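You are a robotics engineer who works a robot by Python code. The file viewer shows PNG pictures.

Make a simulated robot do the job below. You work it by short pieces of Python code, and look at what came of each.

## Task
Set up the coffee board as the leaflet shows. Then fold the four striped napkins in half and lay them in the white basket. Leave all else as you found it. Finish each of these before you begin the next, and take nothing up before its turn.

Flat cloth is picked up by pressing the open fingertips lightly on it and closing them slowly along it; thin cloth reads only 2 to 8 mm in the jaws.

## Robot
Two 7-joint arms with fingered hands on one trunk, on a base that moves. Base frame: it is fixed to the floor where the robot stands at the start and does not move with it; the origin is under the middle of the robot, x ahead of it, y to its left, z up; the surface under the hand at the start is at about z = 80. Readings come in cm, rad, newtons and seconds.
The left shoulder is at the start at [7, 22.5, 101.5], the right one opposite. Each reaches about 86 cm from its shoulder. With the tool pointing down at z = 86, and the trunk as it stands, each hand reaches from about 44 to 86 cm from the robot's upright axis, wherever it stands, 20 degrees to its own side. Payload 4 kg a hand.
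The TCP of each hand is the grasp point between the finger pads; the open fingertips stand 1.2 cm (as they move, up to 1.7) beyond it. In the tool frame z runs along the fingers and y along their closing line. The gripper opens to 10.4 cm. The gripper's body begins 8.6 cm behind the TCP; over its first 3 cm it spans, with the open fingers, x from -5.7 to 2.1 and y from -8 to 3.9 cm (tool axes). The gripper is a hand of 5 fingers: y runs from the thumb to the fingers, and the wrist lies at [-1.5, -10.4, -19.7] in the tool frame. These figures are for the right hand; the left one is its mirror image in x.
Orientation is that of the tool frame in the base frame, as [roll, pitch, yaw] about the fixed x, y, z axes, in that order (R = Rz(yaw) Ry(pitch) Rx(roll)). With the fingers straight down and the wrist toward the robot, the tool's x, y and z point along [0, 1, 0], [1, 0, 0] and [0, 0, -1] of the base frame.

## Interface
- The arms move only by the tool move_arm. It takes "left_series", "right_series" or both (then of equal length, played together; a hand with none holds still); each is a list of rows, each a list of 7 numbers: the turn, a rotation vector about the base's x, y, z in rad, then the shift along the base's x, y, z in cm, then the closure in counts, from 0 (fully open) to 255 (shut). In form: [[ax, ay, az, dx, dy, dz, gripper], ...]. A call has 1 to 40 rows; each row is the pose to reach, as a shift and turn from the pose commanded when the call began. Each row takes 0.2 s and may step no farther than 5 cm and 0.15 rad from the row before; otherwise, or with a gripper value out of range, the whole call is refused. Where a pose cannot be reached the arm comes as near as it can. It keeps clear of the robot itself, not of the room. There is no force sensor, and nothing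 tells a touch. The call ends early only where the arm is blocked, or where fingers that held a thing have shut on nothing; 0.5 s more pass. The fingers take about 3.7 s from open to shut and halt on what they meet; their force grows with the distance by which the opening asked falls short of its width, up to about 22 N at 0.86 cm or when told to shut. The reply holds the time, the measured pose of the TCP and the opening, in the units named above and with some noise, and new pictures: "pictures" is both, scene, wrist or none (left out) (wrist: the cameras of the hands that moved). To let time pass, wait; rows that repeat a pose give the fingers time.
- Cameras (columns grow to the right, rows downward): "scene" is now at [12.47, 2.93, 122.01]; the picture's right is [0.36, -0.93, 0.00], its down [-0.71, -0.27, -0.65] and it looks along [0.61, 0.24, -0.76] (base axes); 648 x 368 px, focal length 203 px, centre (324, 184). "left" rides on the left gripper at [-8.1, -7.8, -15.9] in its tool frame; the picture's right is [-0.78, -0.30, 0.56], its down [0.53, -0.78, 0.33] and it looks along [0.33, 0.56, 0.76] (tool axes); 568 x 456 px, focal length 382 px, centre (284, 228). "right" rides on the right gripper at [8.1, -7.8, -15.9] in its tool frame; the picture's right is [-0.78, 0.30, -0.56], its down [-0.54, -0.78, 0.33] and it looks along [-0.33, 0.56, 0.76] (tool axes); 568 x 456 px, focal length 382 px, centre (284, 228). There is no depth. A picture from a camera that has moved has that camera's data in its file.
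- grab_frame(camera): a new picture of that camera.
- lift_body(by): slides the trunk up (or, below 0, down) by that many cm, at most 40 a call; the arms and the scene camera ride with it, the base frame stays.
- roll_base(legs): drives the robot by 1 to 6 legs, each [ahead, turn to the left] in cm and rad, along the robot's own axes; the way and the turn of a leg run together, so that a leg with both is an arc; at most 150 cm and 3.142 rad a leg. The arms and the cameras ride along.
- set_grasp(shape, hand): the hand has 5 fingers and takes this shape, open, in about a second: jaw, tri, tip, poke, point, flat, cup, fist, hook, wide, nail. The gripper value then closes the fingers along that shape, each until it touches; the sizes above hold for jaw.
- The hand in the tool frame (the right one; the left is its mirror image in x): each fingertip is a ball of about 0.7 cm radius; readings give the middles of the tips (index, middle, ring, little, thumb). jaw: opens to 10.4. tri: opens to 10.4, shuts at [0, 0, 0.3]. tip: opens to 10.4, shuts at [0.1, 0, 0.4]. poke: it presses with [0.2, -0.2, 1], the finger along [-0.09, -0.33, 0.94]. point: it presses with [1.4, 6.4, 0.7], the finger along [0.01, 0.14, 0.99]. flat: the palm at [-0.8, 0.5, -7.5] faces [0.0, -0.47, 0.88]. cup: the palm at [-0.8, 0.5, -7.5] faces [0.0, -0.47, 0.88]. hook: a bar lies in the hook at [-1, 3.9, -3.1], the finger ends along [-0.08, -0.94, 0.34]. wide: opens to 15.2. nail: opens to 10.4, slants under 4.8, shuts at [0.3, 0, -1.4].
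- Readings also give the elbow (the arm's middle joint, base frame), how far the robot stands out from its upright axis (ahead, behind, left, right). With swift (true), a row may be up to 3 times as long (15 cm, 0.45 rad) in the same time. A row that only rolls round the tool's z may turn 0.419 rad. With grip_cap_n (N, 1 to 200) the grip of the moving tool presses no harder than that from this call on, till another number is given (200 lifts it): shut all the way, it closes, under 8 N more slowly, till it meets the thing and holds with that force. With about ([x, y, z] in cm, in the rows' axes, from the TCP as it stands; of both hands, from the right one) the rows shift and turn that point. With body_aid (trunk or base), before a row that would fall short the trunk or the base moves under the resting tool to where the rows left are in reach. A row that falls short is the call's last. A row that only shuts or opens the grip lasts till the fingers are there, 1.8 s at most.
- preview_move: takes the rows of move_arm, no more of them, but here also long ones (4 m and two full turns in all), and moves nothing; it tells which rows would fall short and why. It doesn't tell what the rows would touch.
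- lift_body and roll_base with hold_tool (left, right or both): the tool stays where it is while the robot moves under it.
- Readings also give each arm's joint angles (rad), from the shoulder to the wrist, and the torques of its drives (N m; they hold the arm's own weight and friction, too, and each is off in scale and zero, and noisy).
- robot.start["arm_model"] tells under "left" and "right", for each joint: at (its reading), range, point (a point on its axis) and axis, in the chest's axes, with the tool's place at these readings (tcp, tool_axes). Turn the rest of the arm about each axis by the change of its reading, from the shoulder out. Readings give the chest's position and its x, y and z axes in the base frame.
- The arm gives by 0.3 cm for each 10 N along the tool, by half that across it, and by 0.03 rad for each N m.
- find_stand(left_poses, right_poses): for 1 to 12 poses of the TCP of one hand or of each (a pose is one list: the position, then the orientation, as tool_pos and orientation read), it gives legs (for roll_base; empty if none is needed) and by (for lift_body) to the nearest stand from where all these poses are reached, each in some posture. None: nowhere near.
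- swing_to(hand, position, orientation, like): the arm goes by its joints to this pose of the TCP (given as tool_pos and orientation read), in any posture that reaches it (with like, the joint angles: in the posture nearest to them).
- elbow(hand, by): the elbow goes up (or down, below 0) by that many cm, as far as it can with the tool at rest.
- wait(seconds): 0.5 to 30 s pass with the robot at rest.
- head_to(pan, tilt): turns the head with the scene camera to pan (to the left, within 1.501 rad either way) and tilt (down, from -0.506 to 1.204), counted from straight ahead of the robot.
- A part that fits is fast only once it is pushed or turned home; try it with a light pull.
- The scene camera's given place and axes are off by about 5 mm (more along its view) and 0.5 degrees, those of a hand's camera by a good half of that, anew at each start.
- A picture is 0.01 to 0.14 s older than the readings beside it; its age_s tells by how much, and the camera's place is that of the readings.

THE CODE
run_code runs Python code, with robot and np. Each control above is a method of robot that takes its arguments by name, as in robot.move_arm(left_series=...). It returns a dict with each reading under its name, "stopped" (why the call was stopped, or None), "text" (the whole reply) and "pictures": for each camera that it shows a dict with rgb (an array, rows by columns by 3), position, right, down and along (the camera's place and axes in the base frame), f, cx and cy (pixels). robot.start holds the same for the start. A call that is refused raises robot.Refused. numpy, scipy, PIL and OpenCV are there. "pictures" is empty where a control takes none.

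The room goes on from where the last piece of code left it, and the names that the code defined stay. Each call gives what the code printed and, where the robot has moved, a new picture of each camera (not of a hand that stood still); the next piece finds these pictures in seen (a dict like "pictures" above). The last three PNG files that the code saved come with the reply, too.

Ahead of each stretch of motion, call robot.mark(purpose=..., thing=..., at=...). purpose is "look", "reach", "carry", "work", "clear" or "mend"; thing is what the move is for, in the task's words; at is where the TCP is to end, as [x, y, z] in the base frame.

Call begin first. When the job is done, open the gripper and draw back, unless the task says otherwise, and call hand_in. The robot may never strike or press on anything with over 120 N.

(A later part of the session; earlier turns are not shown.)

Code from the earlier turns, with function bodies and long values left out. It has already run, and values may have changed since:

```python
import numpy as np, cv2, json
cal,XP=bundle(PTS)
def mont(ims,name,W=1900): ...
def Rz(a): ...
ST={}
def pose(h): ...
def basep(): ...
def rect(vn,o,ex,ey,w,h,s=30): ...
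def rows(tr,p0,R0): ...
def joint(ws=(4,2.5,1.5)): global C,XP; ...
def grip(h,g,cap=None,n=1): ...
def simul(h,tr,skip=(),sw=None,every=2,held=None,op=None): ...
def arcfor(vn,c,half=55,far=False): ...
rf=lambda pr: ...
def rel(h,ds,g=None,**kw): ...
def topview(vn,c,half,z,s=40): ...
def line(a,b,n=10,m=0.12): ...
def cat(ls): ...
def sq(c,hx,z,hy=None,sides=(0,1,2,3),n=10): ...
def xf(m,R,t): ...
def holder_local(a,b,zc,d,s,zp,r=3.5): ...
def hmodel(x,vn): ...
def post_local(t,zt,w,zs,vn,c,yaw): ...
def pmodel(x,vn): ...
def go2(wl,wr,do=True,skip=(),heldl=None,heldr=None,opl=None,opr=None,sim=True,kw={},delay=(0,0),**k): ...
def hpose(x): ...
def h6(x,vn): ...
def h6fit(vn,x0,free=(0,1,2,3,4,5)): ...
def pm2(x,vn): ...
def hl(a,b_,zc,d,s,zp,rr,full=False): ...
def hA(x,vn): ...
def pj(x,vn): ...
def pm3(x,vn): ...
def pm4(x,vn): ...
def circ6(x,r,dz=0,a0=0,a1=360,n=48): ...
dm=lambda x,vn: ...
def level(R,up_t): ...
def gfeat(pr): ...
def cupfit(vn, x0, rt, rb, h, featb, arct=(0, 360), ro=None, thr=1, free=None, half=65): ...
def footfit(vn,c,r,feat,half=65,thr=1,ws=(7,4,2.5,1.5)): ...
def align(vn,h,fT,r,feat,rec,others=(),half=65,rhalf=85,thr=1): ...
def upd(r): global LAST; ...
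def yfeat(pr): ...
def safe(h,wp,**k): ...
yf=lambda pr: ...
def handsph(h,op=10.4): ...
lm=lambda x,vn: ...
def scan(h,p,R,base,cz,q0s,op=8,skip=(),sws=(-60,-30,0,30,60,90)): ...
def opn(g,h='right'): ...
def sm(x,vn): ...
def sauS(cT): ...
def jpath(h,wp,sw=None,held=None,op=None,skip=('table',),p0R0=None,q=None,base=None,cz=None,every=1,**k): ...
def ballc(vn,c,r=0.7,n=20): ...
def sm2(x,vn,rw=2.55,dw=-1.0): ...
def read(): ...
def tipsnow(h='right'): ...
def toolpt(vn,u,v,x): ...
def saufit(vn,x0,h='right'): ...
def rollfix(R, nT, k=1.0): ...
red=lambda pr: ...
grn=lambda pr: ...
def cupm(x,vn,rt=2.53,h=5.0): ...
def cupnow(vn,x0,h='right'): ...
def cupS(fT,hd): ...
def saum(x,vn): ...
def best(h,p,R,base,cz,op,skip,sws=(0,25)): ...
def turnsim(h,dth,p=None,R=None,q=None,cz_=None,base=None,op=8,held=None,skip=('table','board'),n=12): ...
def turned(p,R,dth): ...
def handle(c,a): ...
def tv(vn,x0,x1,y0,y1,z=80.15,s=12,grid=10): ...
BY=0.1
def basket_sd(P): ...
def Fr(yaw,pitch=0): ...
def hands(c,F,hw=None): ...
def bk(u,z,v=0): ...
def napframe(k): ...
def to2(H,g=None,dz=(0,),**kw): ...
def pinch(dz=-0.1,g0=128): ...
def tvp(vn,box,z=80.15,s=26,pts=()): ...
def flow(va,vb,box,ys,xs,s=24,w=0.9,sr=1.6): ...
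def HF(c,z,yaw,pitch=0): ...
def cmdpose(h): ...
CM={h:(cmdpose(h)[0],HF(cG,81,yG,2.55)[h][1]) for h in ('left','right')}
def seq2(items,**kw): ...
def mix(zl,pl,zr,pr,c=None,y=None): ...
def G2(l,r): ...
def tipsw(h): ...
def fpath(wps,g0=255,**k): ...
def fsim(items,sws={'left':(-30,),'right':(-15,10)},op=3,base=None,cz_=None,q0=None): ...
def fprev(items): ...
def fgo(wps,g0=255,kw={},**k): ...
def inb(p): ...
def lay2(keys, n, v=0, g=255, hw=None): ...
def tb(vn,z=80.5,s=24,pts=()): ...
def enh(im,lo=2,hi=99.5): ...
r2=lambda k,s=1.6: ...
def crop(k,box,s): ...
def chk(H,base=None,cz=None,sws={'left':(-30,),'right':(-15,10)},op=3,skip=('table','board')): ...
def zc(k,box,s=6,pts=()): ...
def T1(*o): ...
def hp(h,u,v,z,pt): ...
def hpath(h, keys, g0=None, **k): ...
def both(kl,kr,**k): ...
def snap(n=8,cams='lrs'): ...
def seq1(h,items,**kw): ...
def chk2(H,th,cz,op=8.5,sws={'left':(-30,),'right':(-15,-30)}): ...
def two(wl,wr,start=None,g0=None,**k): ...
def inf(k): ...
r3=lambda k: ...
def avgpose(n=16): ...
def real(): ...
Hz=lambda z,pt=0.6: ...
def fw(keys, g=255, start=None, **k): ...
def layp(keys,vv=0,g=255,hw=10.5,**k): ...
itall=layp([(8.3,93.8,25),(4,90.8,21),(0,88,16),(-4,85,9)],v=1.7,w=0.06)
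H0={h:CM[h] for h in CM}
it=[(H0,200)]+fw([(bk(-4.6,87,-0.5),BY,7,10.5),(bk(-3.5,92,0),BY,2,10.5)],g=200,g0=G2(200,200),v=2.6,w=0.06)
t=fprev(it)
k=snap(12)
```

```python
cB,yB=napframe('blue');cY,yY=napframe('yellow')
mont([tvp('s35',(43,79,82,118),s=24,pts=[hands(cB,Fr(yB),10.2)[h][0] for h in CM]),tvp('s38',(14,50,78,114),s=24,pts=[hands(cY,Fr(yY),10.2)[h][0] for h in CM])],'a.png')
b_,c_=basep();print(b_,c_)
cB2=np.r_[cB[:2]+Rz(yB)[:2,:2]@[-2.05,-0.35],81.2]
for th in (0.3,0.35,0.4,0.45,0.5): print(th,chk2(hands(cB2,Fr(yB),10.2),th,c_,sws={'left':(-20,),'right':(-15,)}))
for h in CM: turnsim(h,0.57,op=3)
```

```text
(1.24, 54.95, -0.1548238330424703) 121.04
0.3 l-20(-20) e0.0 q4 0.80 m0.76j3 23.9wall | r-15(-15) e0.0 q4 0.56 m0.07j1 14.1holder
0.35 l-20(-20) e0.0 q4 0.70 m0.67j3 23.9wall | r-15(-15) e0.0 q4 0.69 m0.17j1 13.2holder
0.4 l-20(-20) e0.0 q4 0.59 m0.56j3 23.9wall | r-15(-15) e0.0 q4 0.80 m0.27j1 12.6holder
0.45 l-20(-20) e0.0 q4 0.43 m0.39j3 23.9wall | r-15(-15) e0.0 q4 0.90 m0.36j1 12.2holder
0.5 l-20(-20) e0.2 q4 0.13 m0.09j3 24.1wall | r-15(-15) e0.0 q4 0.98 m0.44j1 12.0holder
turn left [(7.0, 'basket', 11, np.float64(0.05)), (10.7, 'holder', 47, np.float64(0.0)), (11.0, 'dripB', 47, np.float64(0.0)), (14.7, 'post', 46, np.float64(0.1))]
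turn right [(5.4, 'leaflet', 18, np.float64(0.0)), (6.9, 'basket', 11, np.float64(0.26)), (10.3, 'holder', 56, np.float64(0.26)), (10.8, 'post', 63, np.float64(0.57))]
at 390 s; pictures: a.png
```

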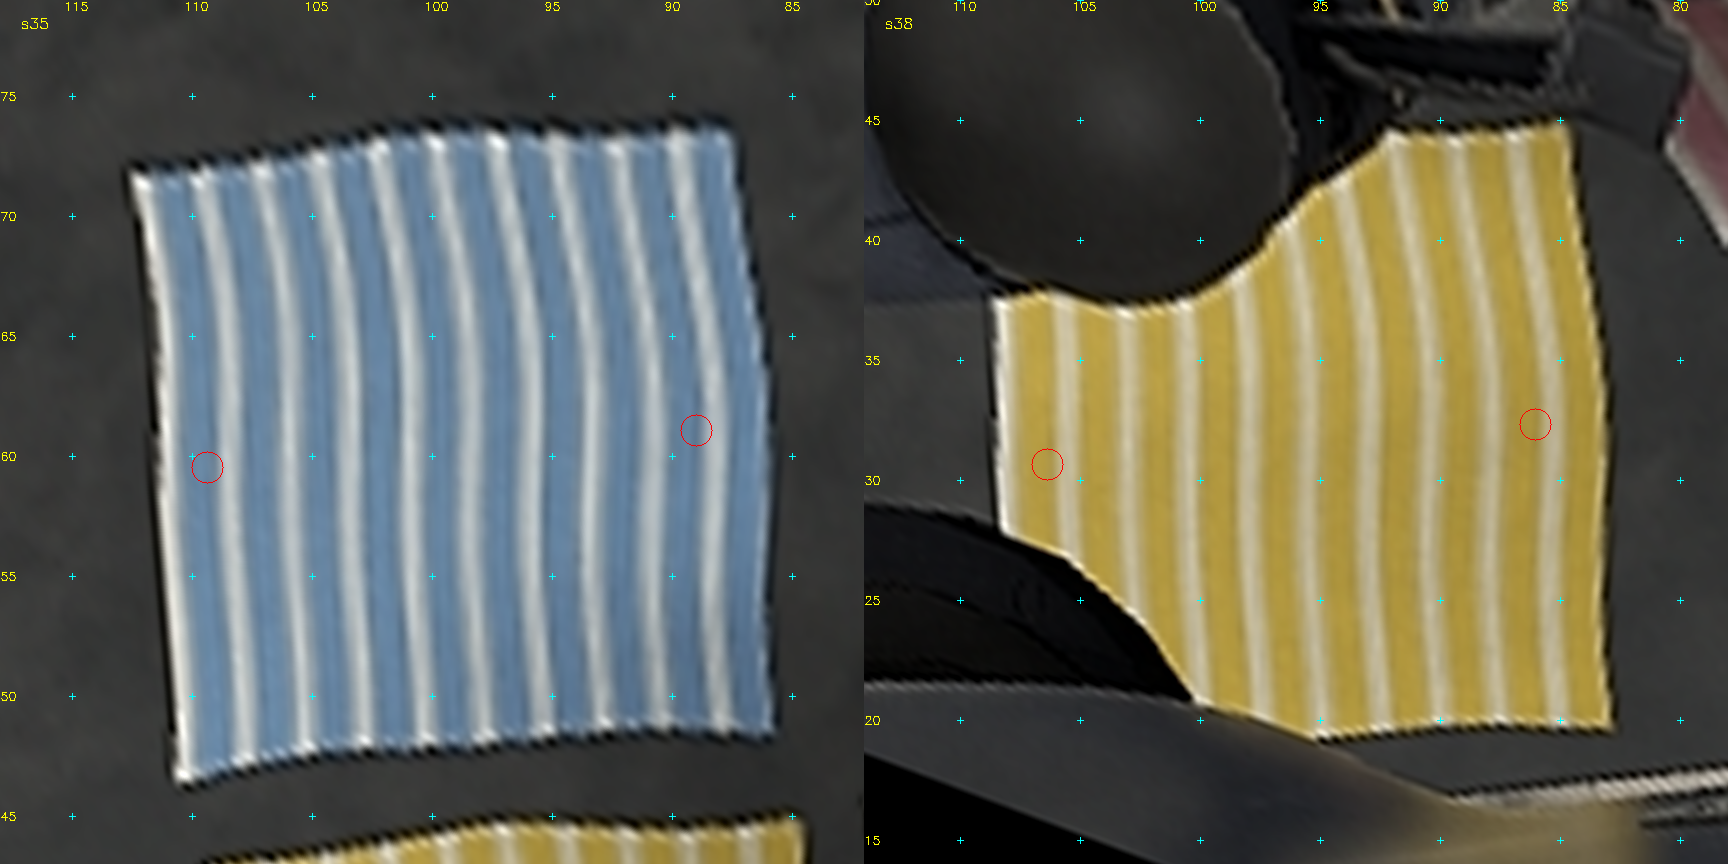

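```python
cB2=np.r_[cB[:2]+Rz(yB)[:2,:2]@[-2.1,-0.45],81.2]
robot.mark(purpose='reach',thing='blue napkin',at=[float(x) for x in cB2])
r=upd(robot.roll_base(legs=[[0,0.535]]));print(r['stopped'],basep())
for h in CM: CM[h]=cmdpose(h);print(h,CM[h][0],CM[h][0]-pose(h)[0])
Hm2=hands([60.5,92,88.5],Fr(0.14,0),10.4);He=hands(np.r_[cB2[:2],83.5],Fr(yB,0.6),10.2)
it=two([(*Hm2['left'],65),(*He['left'],55)],[(*Hm2['right'],65),(*He['right'],55)],v=4.2)
t=fprev(it);print(len(it),t);fsim(it,op=8,sws={'left':(-20,),'right':(-15,-30,5)})
```

```text
None ((1.27, 54.86, 0.37664388680342614), 121.04)
left [64.25 67.76 91.96] [-0.01  0.05  0.01]
right [76.52 50.83 92.01] [-0.05  0.11  0.02]
13 every row is in reach
left -20 n 13 err 0.0 q4 0.75 1.32 [(21.9, 'wall', 2, 2), (27.8, 'basket', 30, 0), (30.1, 'holder', 47, 0), (55.0, 'post', 68, 10)]
right -15 n 13 err 0.0 q4 0.83 1.42 [(5.4, 'holder', 62, 4), (5.4, 'post', 62, 4), (6.0, 'dripB', 61, 2)]
right -30 n 13 err 0.0 q4 0.83 1.42 [(1.3, 'holder', 62, 4), (1.3, 'post', 62, 4), (1.8, 'dripB', 61, 2)]
right 5 n 13 err 0.0 q4 0.83 1.42 [(10.7, 'basket', 30, 0), (10.9, 'holder', 63, 6), (10.9, 'post', 63, 4), (12.3, 'dripB', 62, 2)]
at 392 s; pictures: scene, right, left
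```

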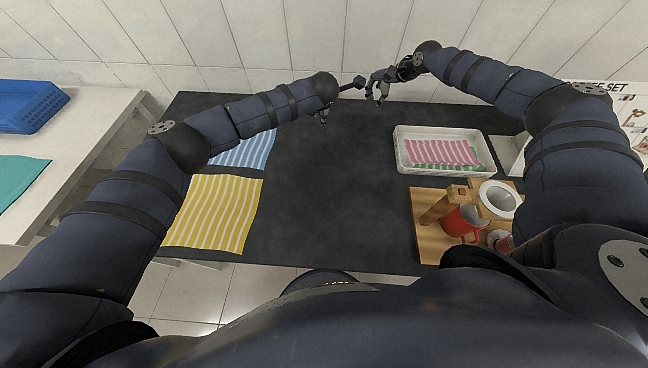

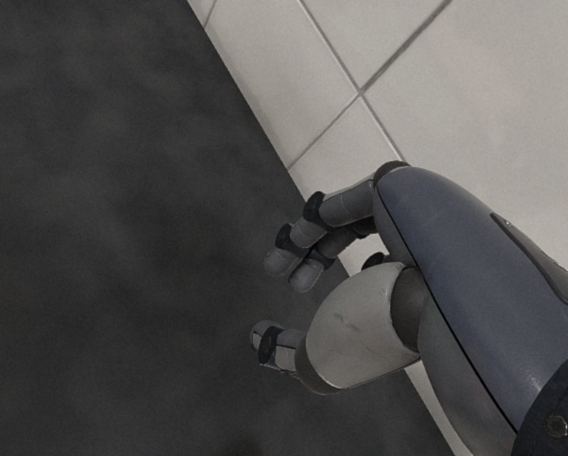

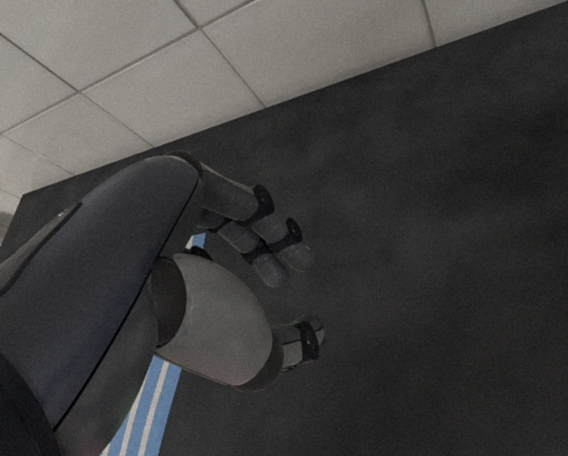

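```python
real()
Hm1=hands([68.5,77,96],Fr(0.35,2),10.5);Hm2=hands([61,94,89.5],Fr(0.12,0),10.4)
it=two([(*Hm1['left'],130),(*Hm2['left'],62),(*He['left'],55)],[(*Hm1['right'],130),(*Hm2['right'],62),(*He['right'],55)],v=4.2)
t=fprev(it);print(len(it),t);fsim(it,op=8,sws={'left':(-20,),'right':(-15,-35,5)})
```

```text
left sw -11 [ 1.32 -0.07 -1.51  1.13  0.65 -1.33  1.47] [(23.0, 'wall', 2), (27.2, 'basket', 30), (29.1, 'holder', 47)]
right sw 3 [ 1.38  0.86 -1.57  1.17  1.67 -0.72 -0.1 ] [(10.6, 'basket', 30), (10.7, 'holder', 62), (11.0, 'post', 63)]
13 every row is in reach
left -20 n 13 err 0.0 q4 0.75 1.25 [(19.4, 'wall', 2, 4), (28.0, 'basket', 30, 0), (30.4, 'holder', 47, 0), (55.0, 'post', 68, 8)]
right -15 n 13 err 0.0 q4 0.83 1.32 [(6.5, 'holder', 62, 0), (6.6, 'dripB', 61, 0), (7.3, 'post', 62, 0)]
right -35 n 13 err 0.0 q4 0.83 1.32 [(1.5, 'holder', 61, 0), (1.6, 'dripB', 61, 0), (2.3, 'post', 62, 2)]
right 5 n 13 err 0.0 q4 0.83 1.32 [(11.2, 'basket', 30, 0), (11.4, 'holder', 63, 0), (11.5, 'post', 63, 0), (12.4, 'wall', 8, 2)]
at 392 s; pictures: scene
```

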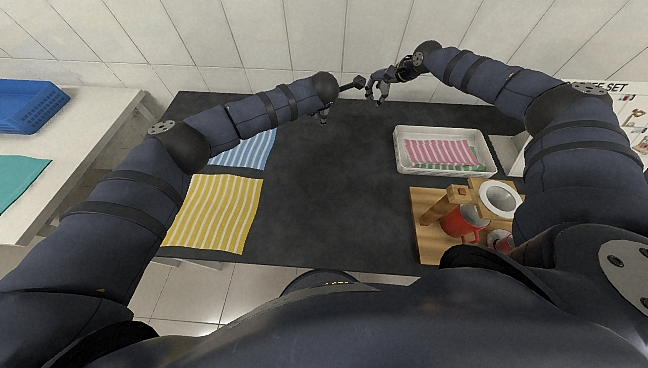

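```python
seq2(it);real();k=snap()
mont([r2(k[0]),r2(k[1])],'a.png')
mont([tvp(x,(43,79,82,118),s=17,pts=[q for h in CM for q in tipsw(h)]) for x in k],'b.png')
for h in CM: print(h,cmdpose(h)[0]-CM[h][0],tipsnow(h)[[0,1,4],2])
```

```text
NOTE ["left joints allow a turn about the tool's z of: [0.349, -1.745]", "right joints allow a turn about the tool's z of: [0.349, -0.873]"]
left off [ 0.01  0.06 -0.03] [-0.16  0.23  0.04] w 8.3 y [ 4.8   4.78 -4.83] z [83.09 83.07 83.23]
right off [ 0.01 -0.03 -0.04] [-0.23 -0.05  0.04] w 8.23 y [ 4.77  4.8  -4.88] z [83.18 83.08 83.03]
t 394.7 elb [42.0, 54.0, 110.4]
left sw -14 [ 1.13  0.57 -1.2   0.74  1.56 -0.79 -0.4 ] [(25.1, 'wall', 8), (54.3, 'holder', 68), (55.1, 'post', 68)]
right sw -7 [ 1.24 -0.14 -1.64  0.84  0.67 -1.11  1.48] [(13.3, 'holder', 64), (13.7, 'post', 64), (19.1, 'dripB', 64)]
['l77', 'r72', 's43']
left [-0.04  0.04  0.01] [83.1 83.1 83.2]
right [-0.    0.01  0.01] [83.2 83.1 83.2]
at 395 s; pictures: scene, right, left, a.png, b.png
```

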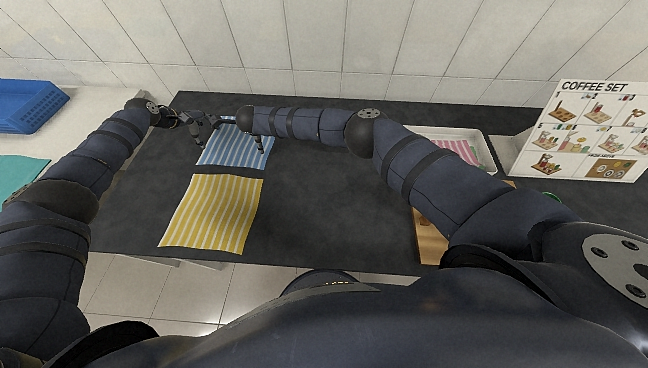

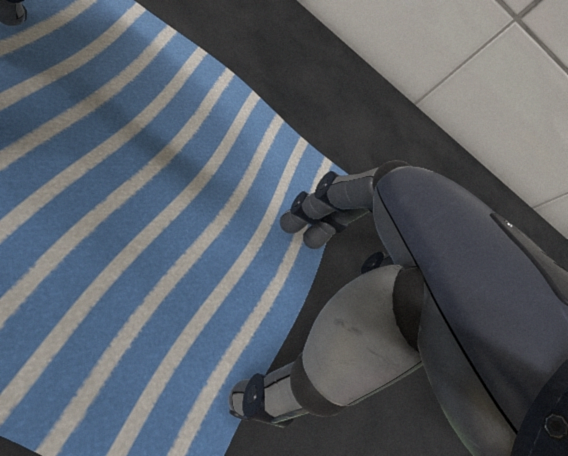

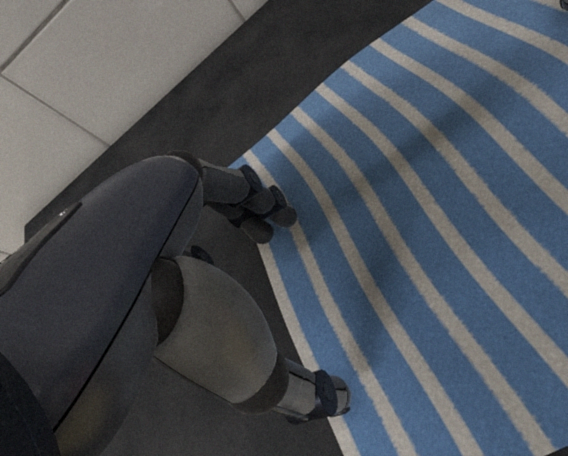

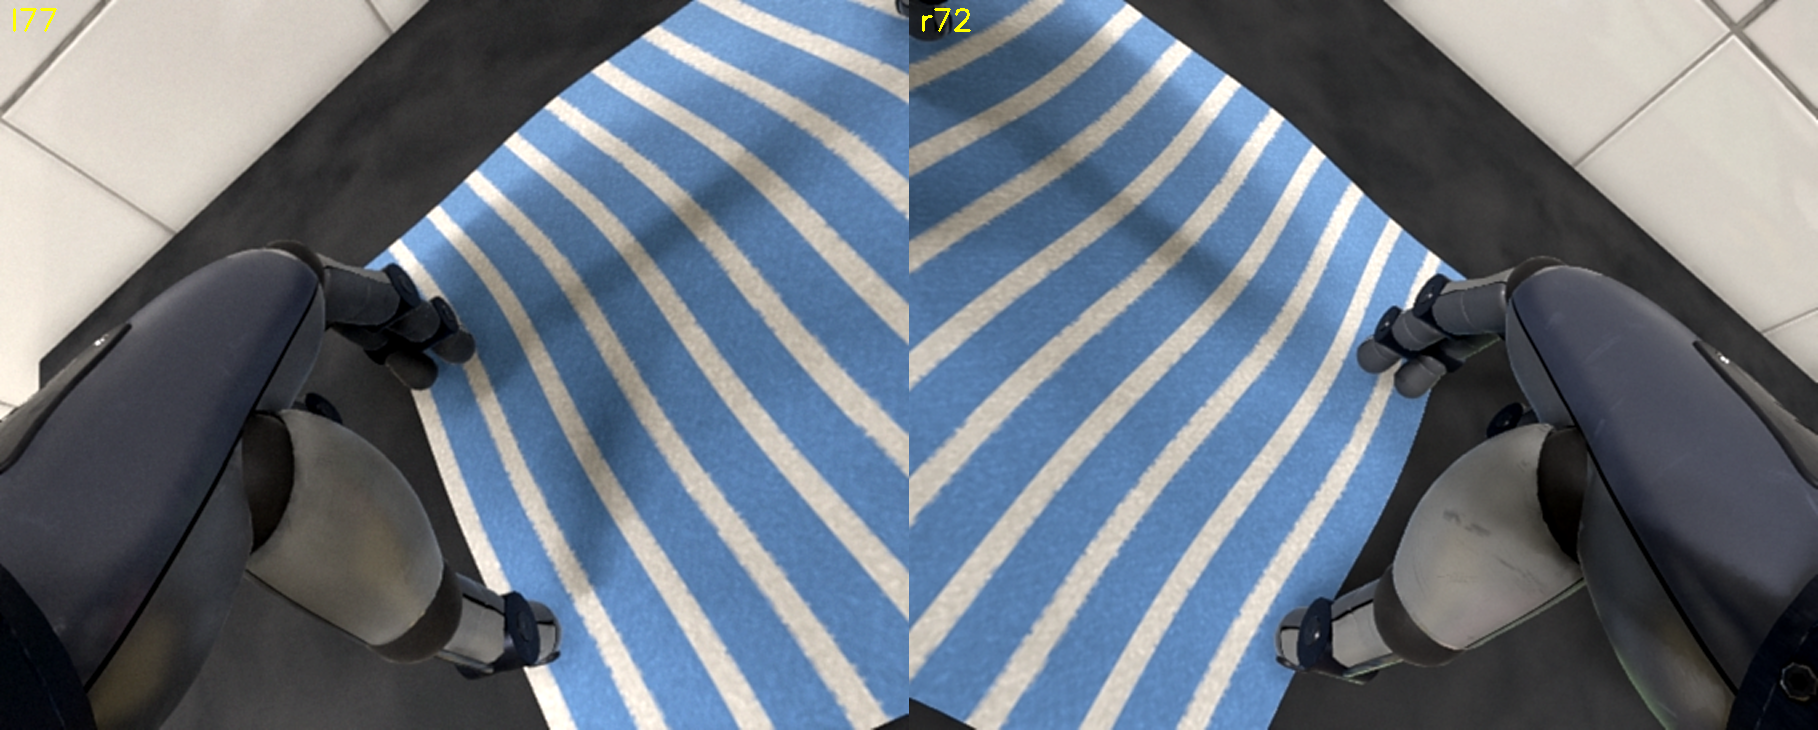

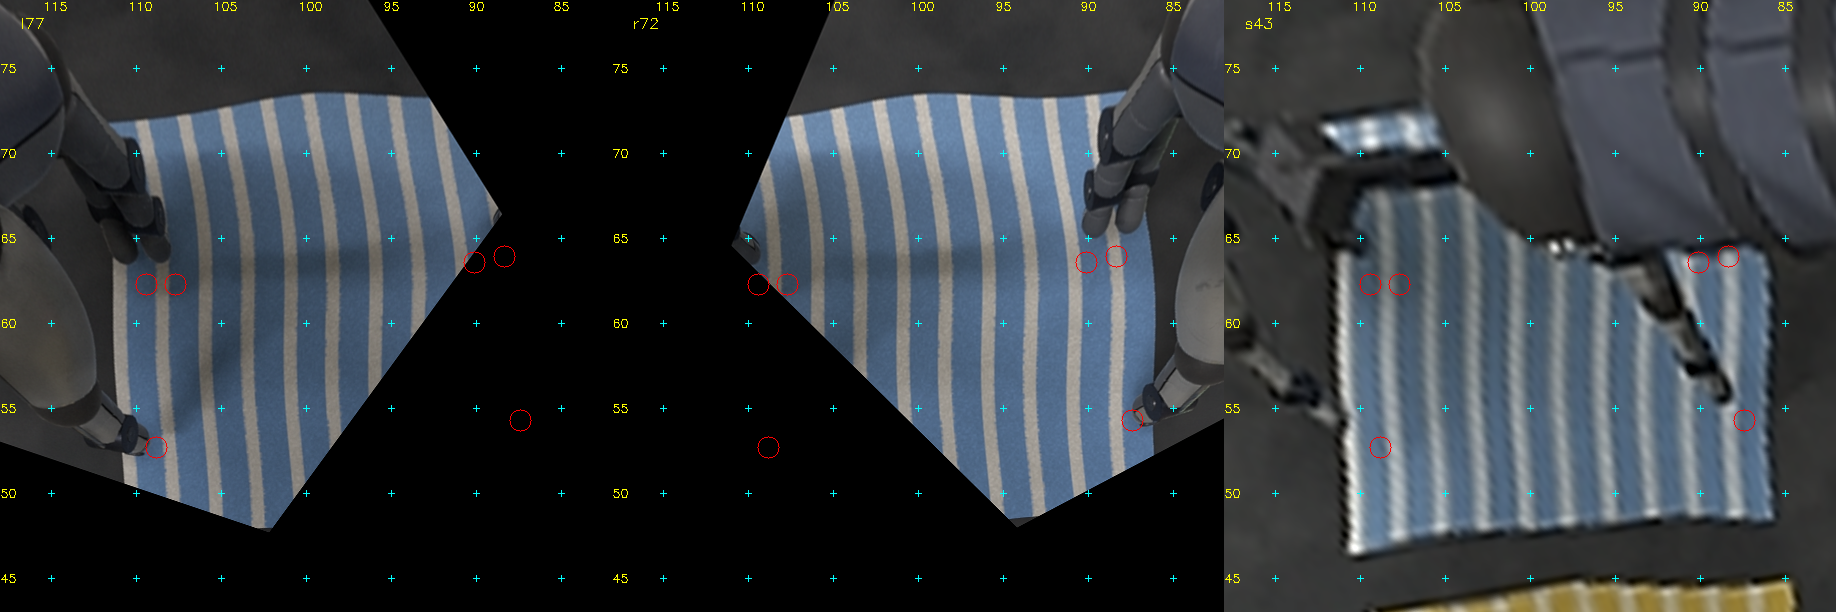

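```python
Hz=lambda z,pt=0.6:hands(np.r_[cB2[:2],z],Fr(yB,pt),10.2)
it=[(Hz(82.5),55),(Hz(81.6),55),(Hz(81.2),55),(Hz(81.08),55)]+[(Hz(81.08),g) for g in (70,85,100,115,130,145,160)]
seq2(it,grip_cap_n=14);k=snap()
mont([r2(k[0]),r2(k[1])],'a.png')
mont([tvp(x,(43,79,82,118),s=17,pts=[q for h in CM for q in tipsw(h)]) for x in k],'b.png')
```

```text
NOTE ["left joints allow a turn about the tool's z of: [0.175, -1.571]", "right joints allow a turn about the tool's z of: [0.175, -0.873]"]
left off [-0.02  0.01  0.18] [-0.04  0.22  0.04] w 4.03 y [ 2.73  2.74 -2.88] z [80.97 80.79 80.98]
right off [ 0.03 -0.06  0.13] [-0.2  -0.22  0.03] w 2.62 y [ 2.04  2.02 -1.69] z [80.97 80.87 80.98]
t 400.9 elb [41.1, 54.6, 109.2]
['l78', 'r73', 's44']
at 401 s; pictures: scene, right, left, a.png, b.png
```

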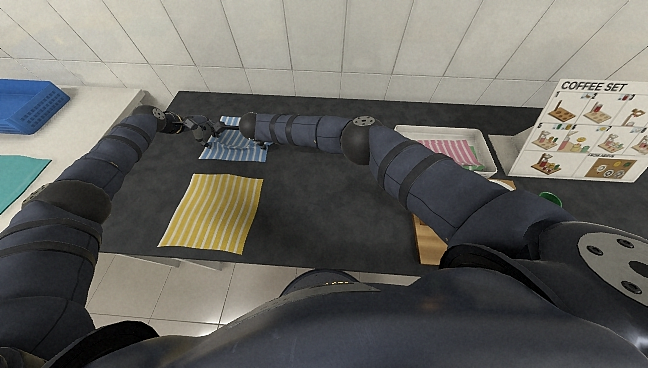

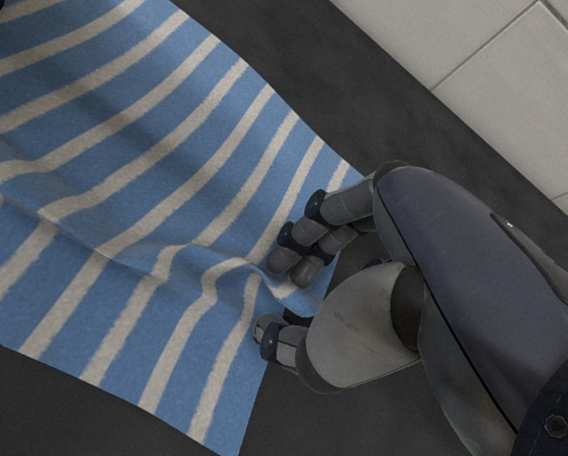

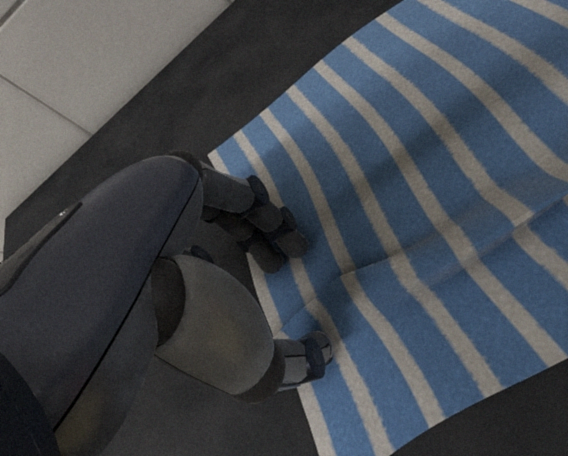

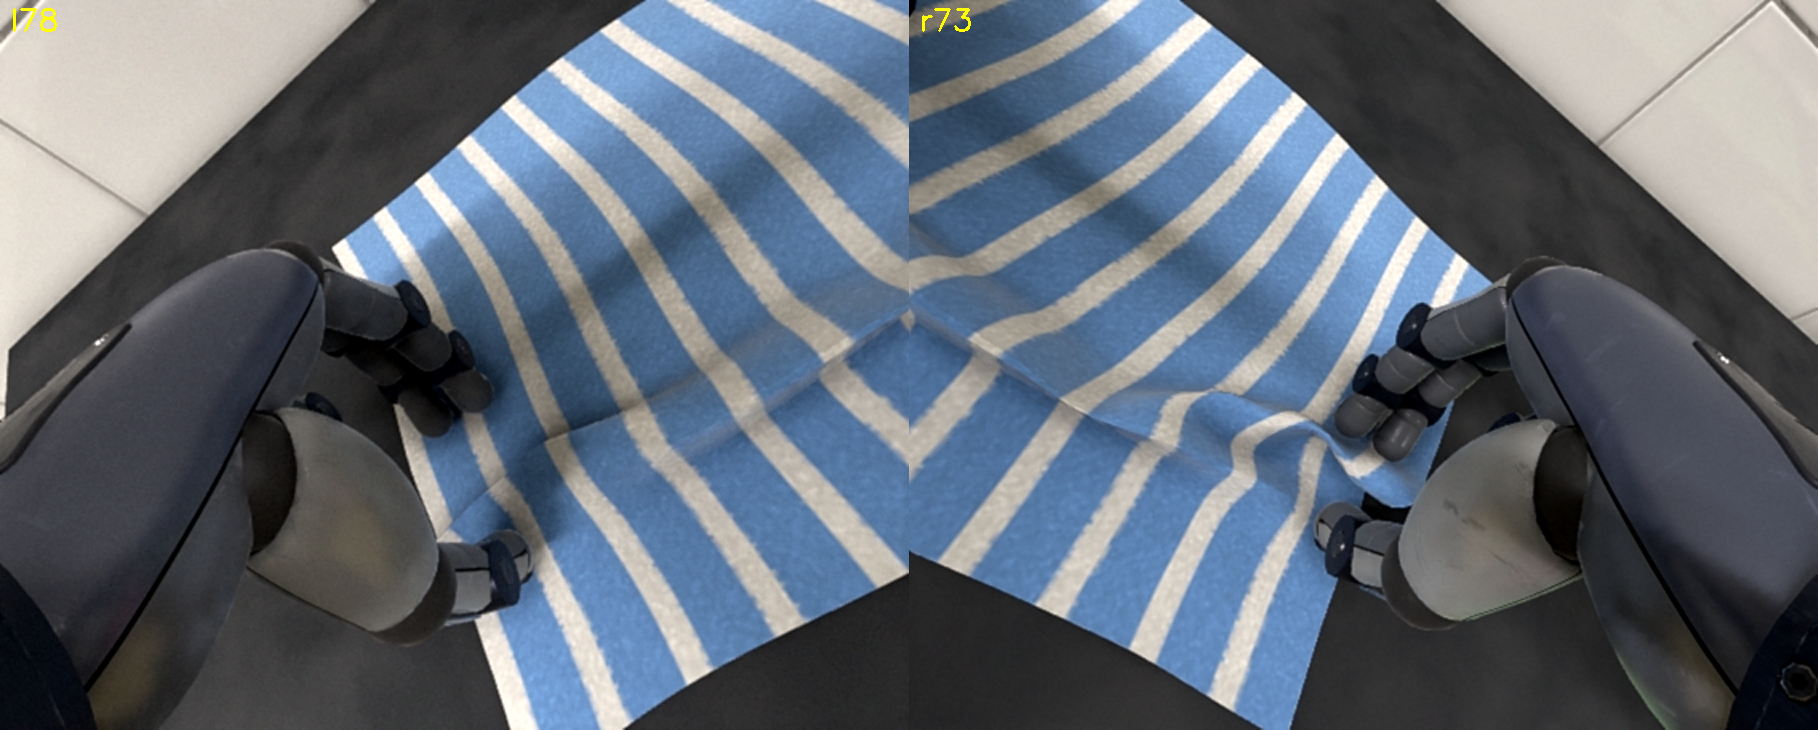

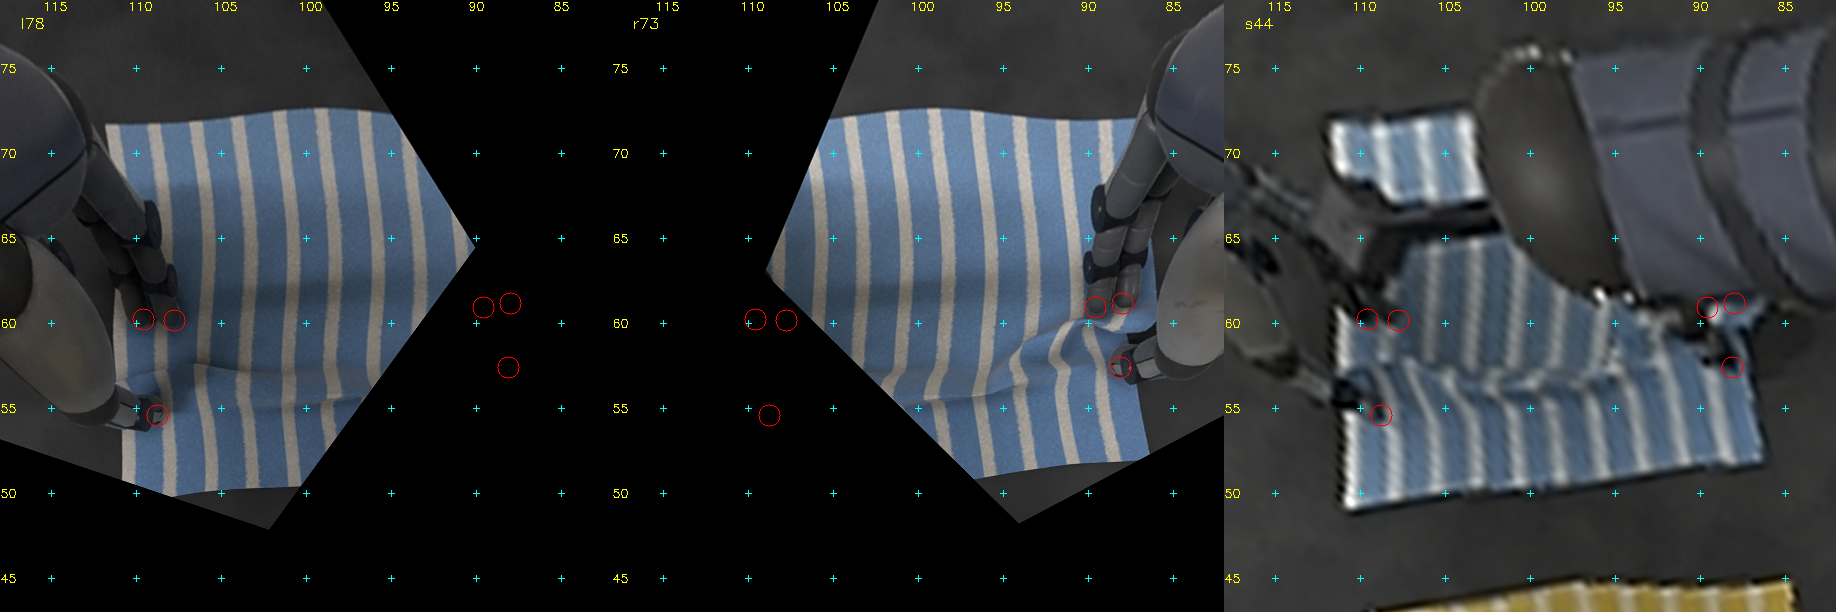

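```python
robot.mark(purpose='mend',thing='blue napkin',at=[float(x) for x in cB2])
it=[(Hz(81.08),g) for g in (130,100,70,40)]
seq2(it);k=snap()
mont([r2(k[0]),r2(k[1])],'a.png')
mont([tvp(x,(43,79,82,118),s=17,pts=[q for h in CM for q in tipsw(h)]) for x in k],'b.png')
```

```text
NOTE ["left joints allow a turn about the tool's z of: [0.175, -1.571]", "right joints allow a turn about the tool's z of: [0.175, -0.873]"]
left off [-0.14  0.06  0.13] [-0.05 -0.01  0.06] w 8.81 y [ 4.99  5.21 -5.26] z [80.96 80.82 80.9 ]
right off [-0.11 -0.01  0.22] [-0.14  0.08  0.17] w 7.29 y [ 4.09  4.38 -3.92] z [80.95 80.8  80.84]
t 405.0 elb [41.1, 54.6, 109.2]
['l79', 'r74', 's45']
at 405 s; pictures: scene, right, left, a.png, b.png
```

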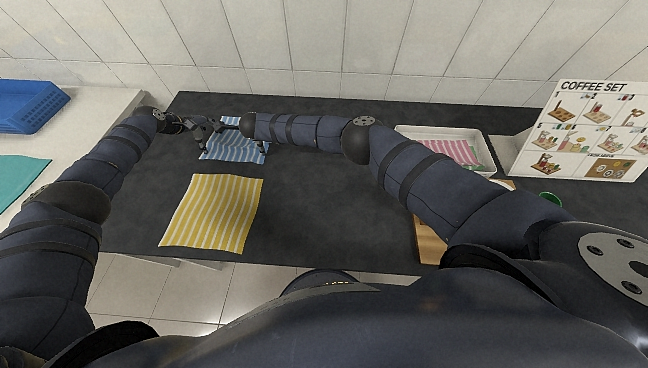

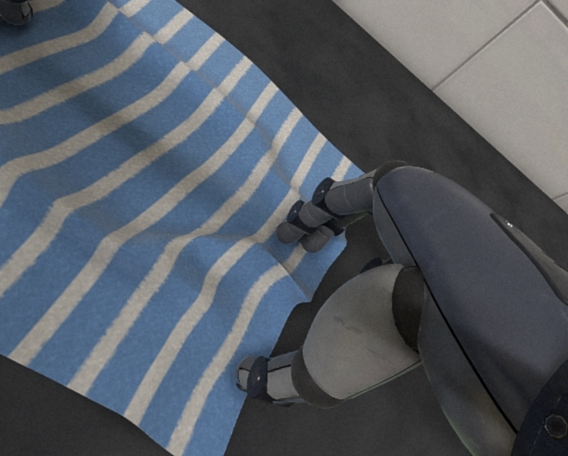

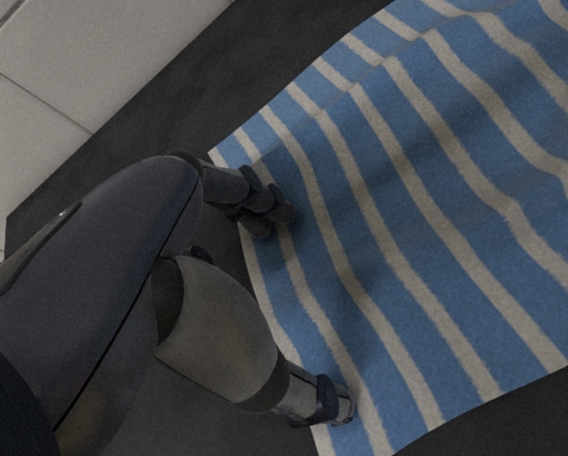

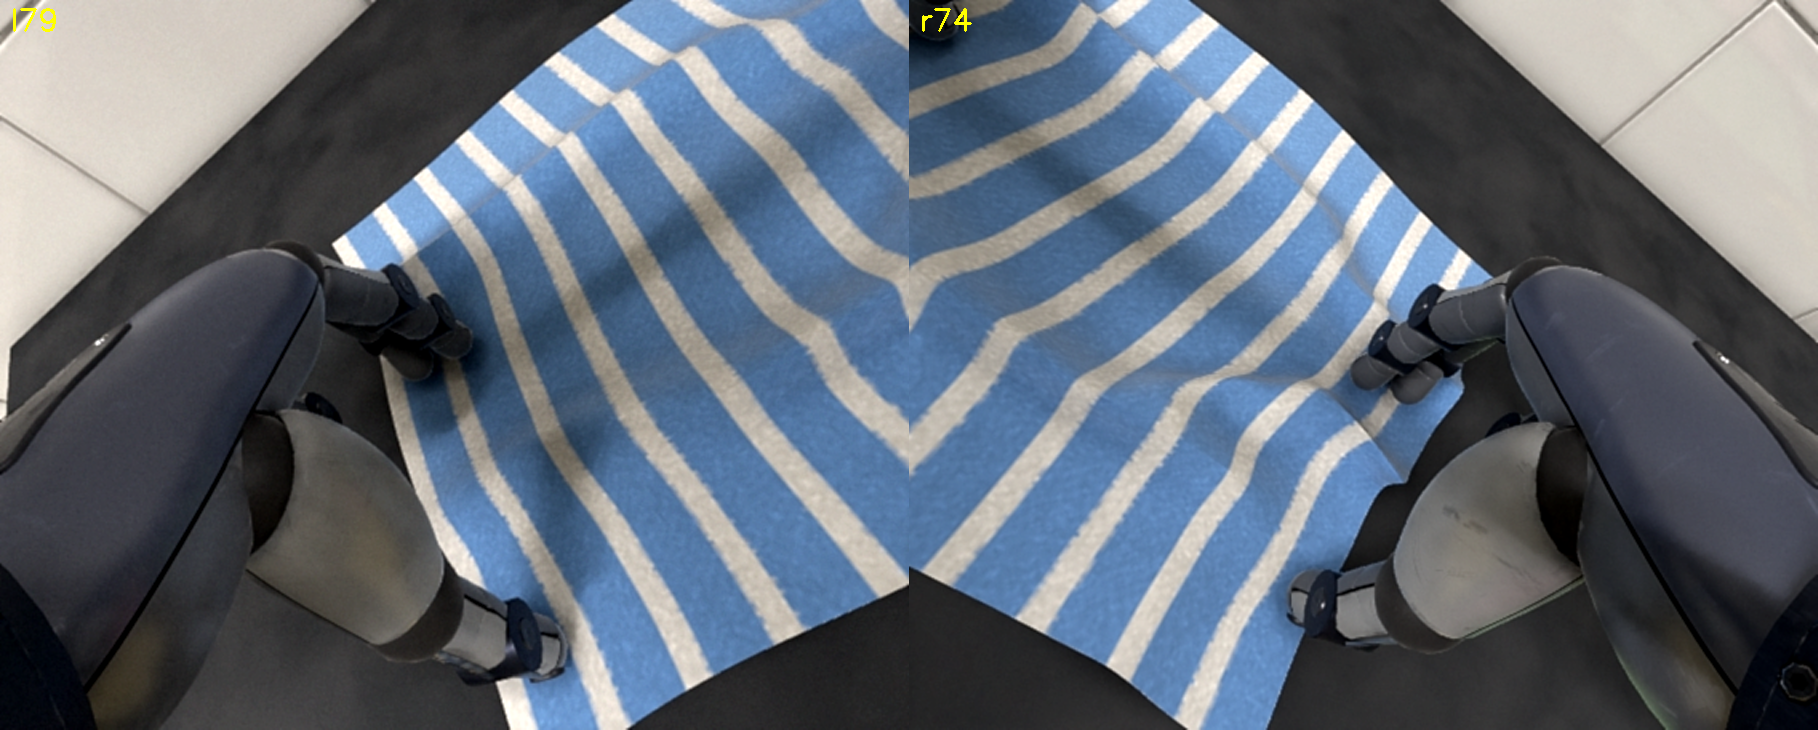

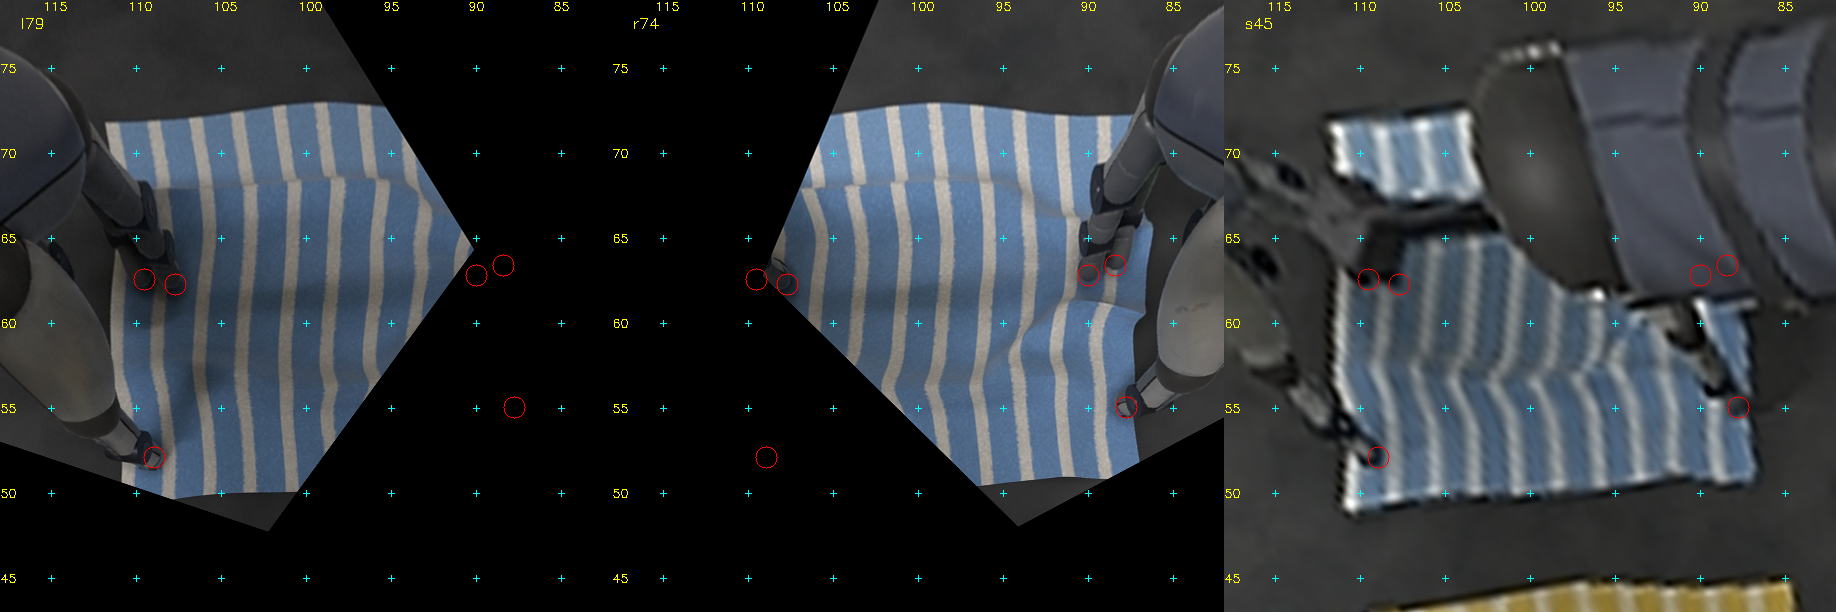

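```python
def about(h,pt,d,T_,base=None):
    p,R=(base or CM)[h];D=Fr(yB,pt)@Fr(yB,0).T
    return (T_+D@(p-T_)+Rz(yB)@np.array(d,float),D@R)
TH={h:CM[h][0]+CM[h][1]@np.array(ST[h+'_fingertips'][4]) for h in CM};print(TH)
B0=dict(CM);dr={'left':3.0,'right':3.6}
it=[({h:about(h,pt,[-f*dr[h],0,0.0],TH[h],B0) for h in CM},40) for pt,f in [(3,0.02),(7,0.1),(9,0.25),(10,0.45),(10,0.65),(10,0.85),(10,1)]]
print(fprev(it))
seq2(it);k=snap()
mont([r2(k[0]),r2(k[1])],'a.png')
mont([tvp(x,(41,77,82,118),s=17,pts=[q for h in CM for q in tipsw(h)]) for x in k],'b.png')
```

```text
{'left': array([ 52.21, 108.84,  80.77]), 'right': array([55.15, 87.75, 80.61])}
every row is in reach
NOTE ["left joints allow a turn about the tool's z of: [0.698, 0.0]", "right joints allow a turn about the tool's z of: [0.349, -1.047]"]
left off [ 0.03 -0.04  0.11] [0.1  0.33 0.05] w 8.99 y [ 4.99  5.06 -5.19] z [82.65 82.56 80.74]
right off [ 0.21 -0.15  0.29] [-0.04  0.33 -0.07] w 8.6 y [ 5.04  4.96 -5.16] z [82.58 82.46 80.96]
t 406.9 elb [41.2, 52.6, 106.8]
['l80', 'r75', 's46']
at 407 s; pictures: scene, right, left, a.png, b.png
```

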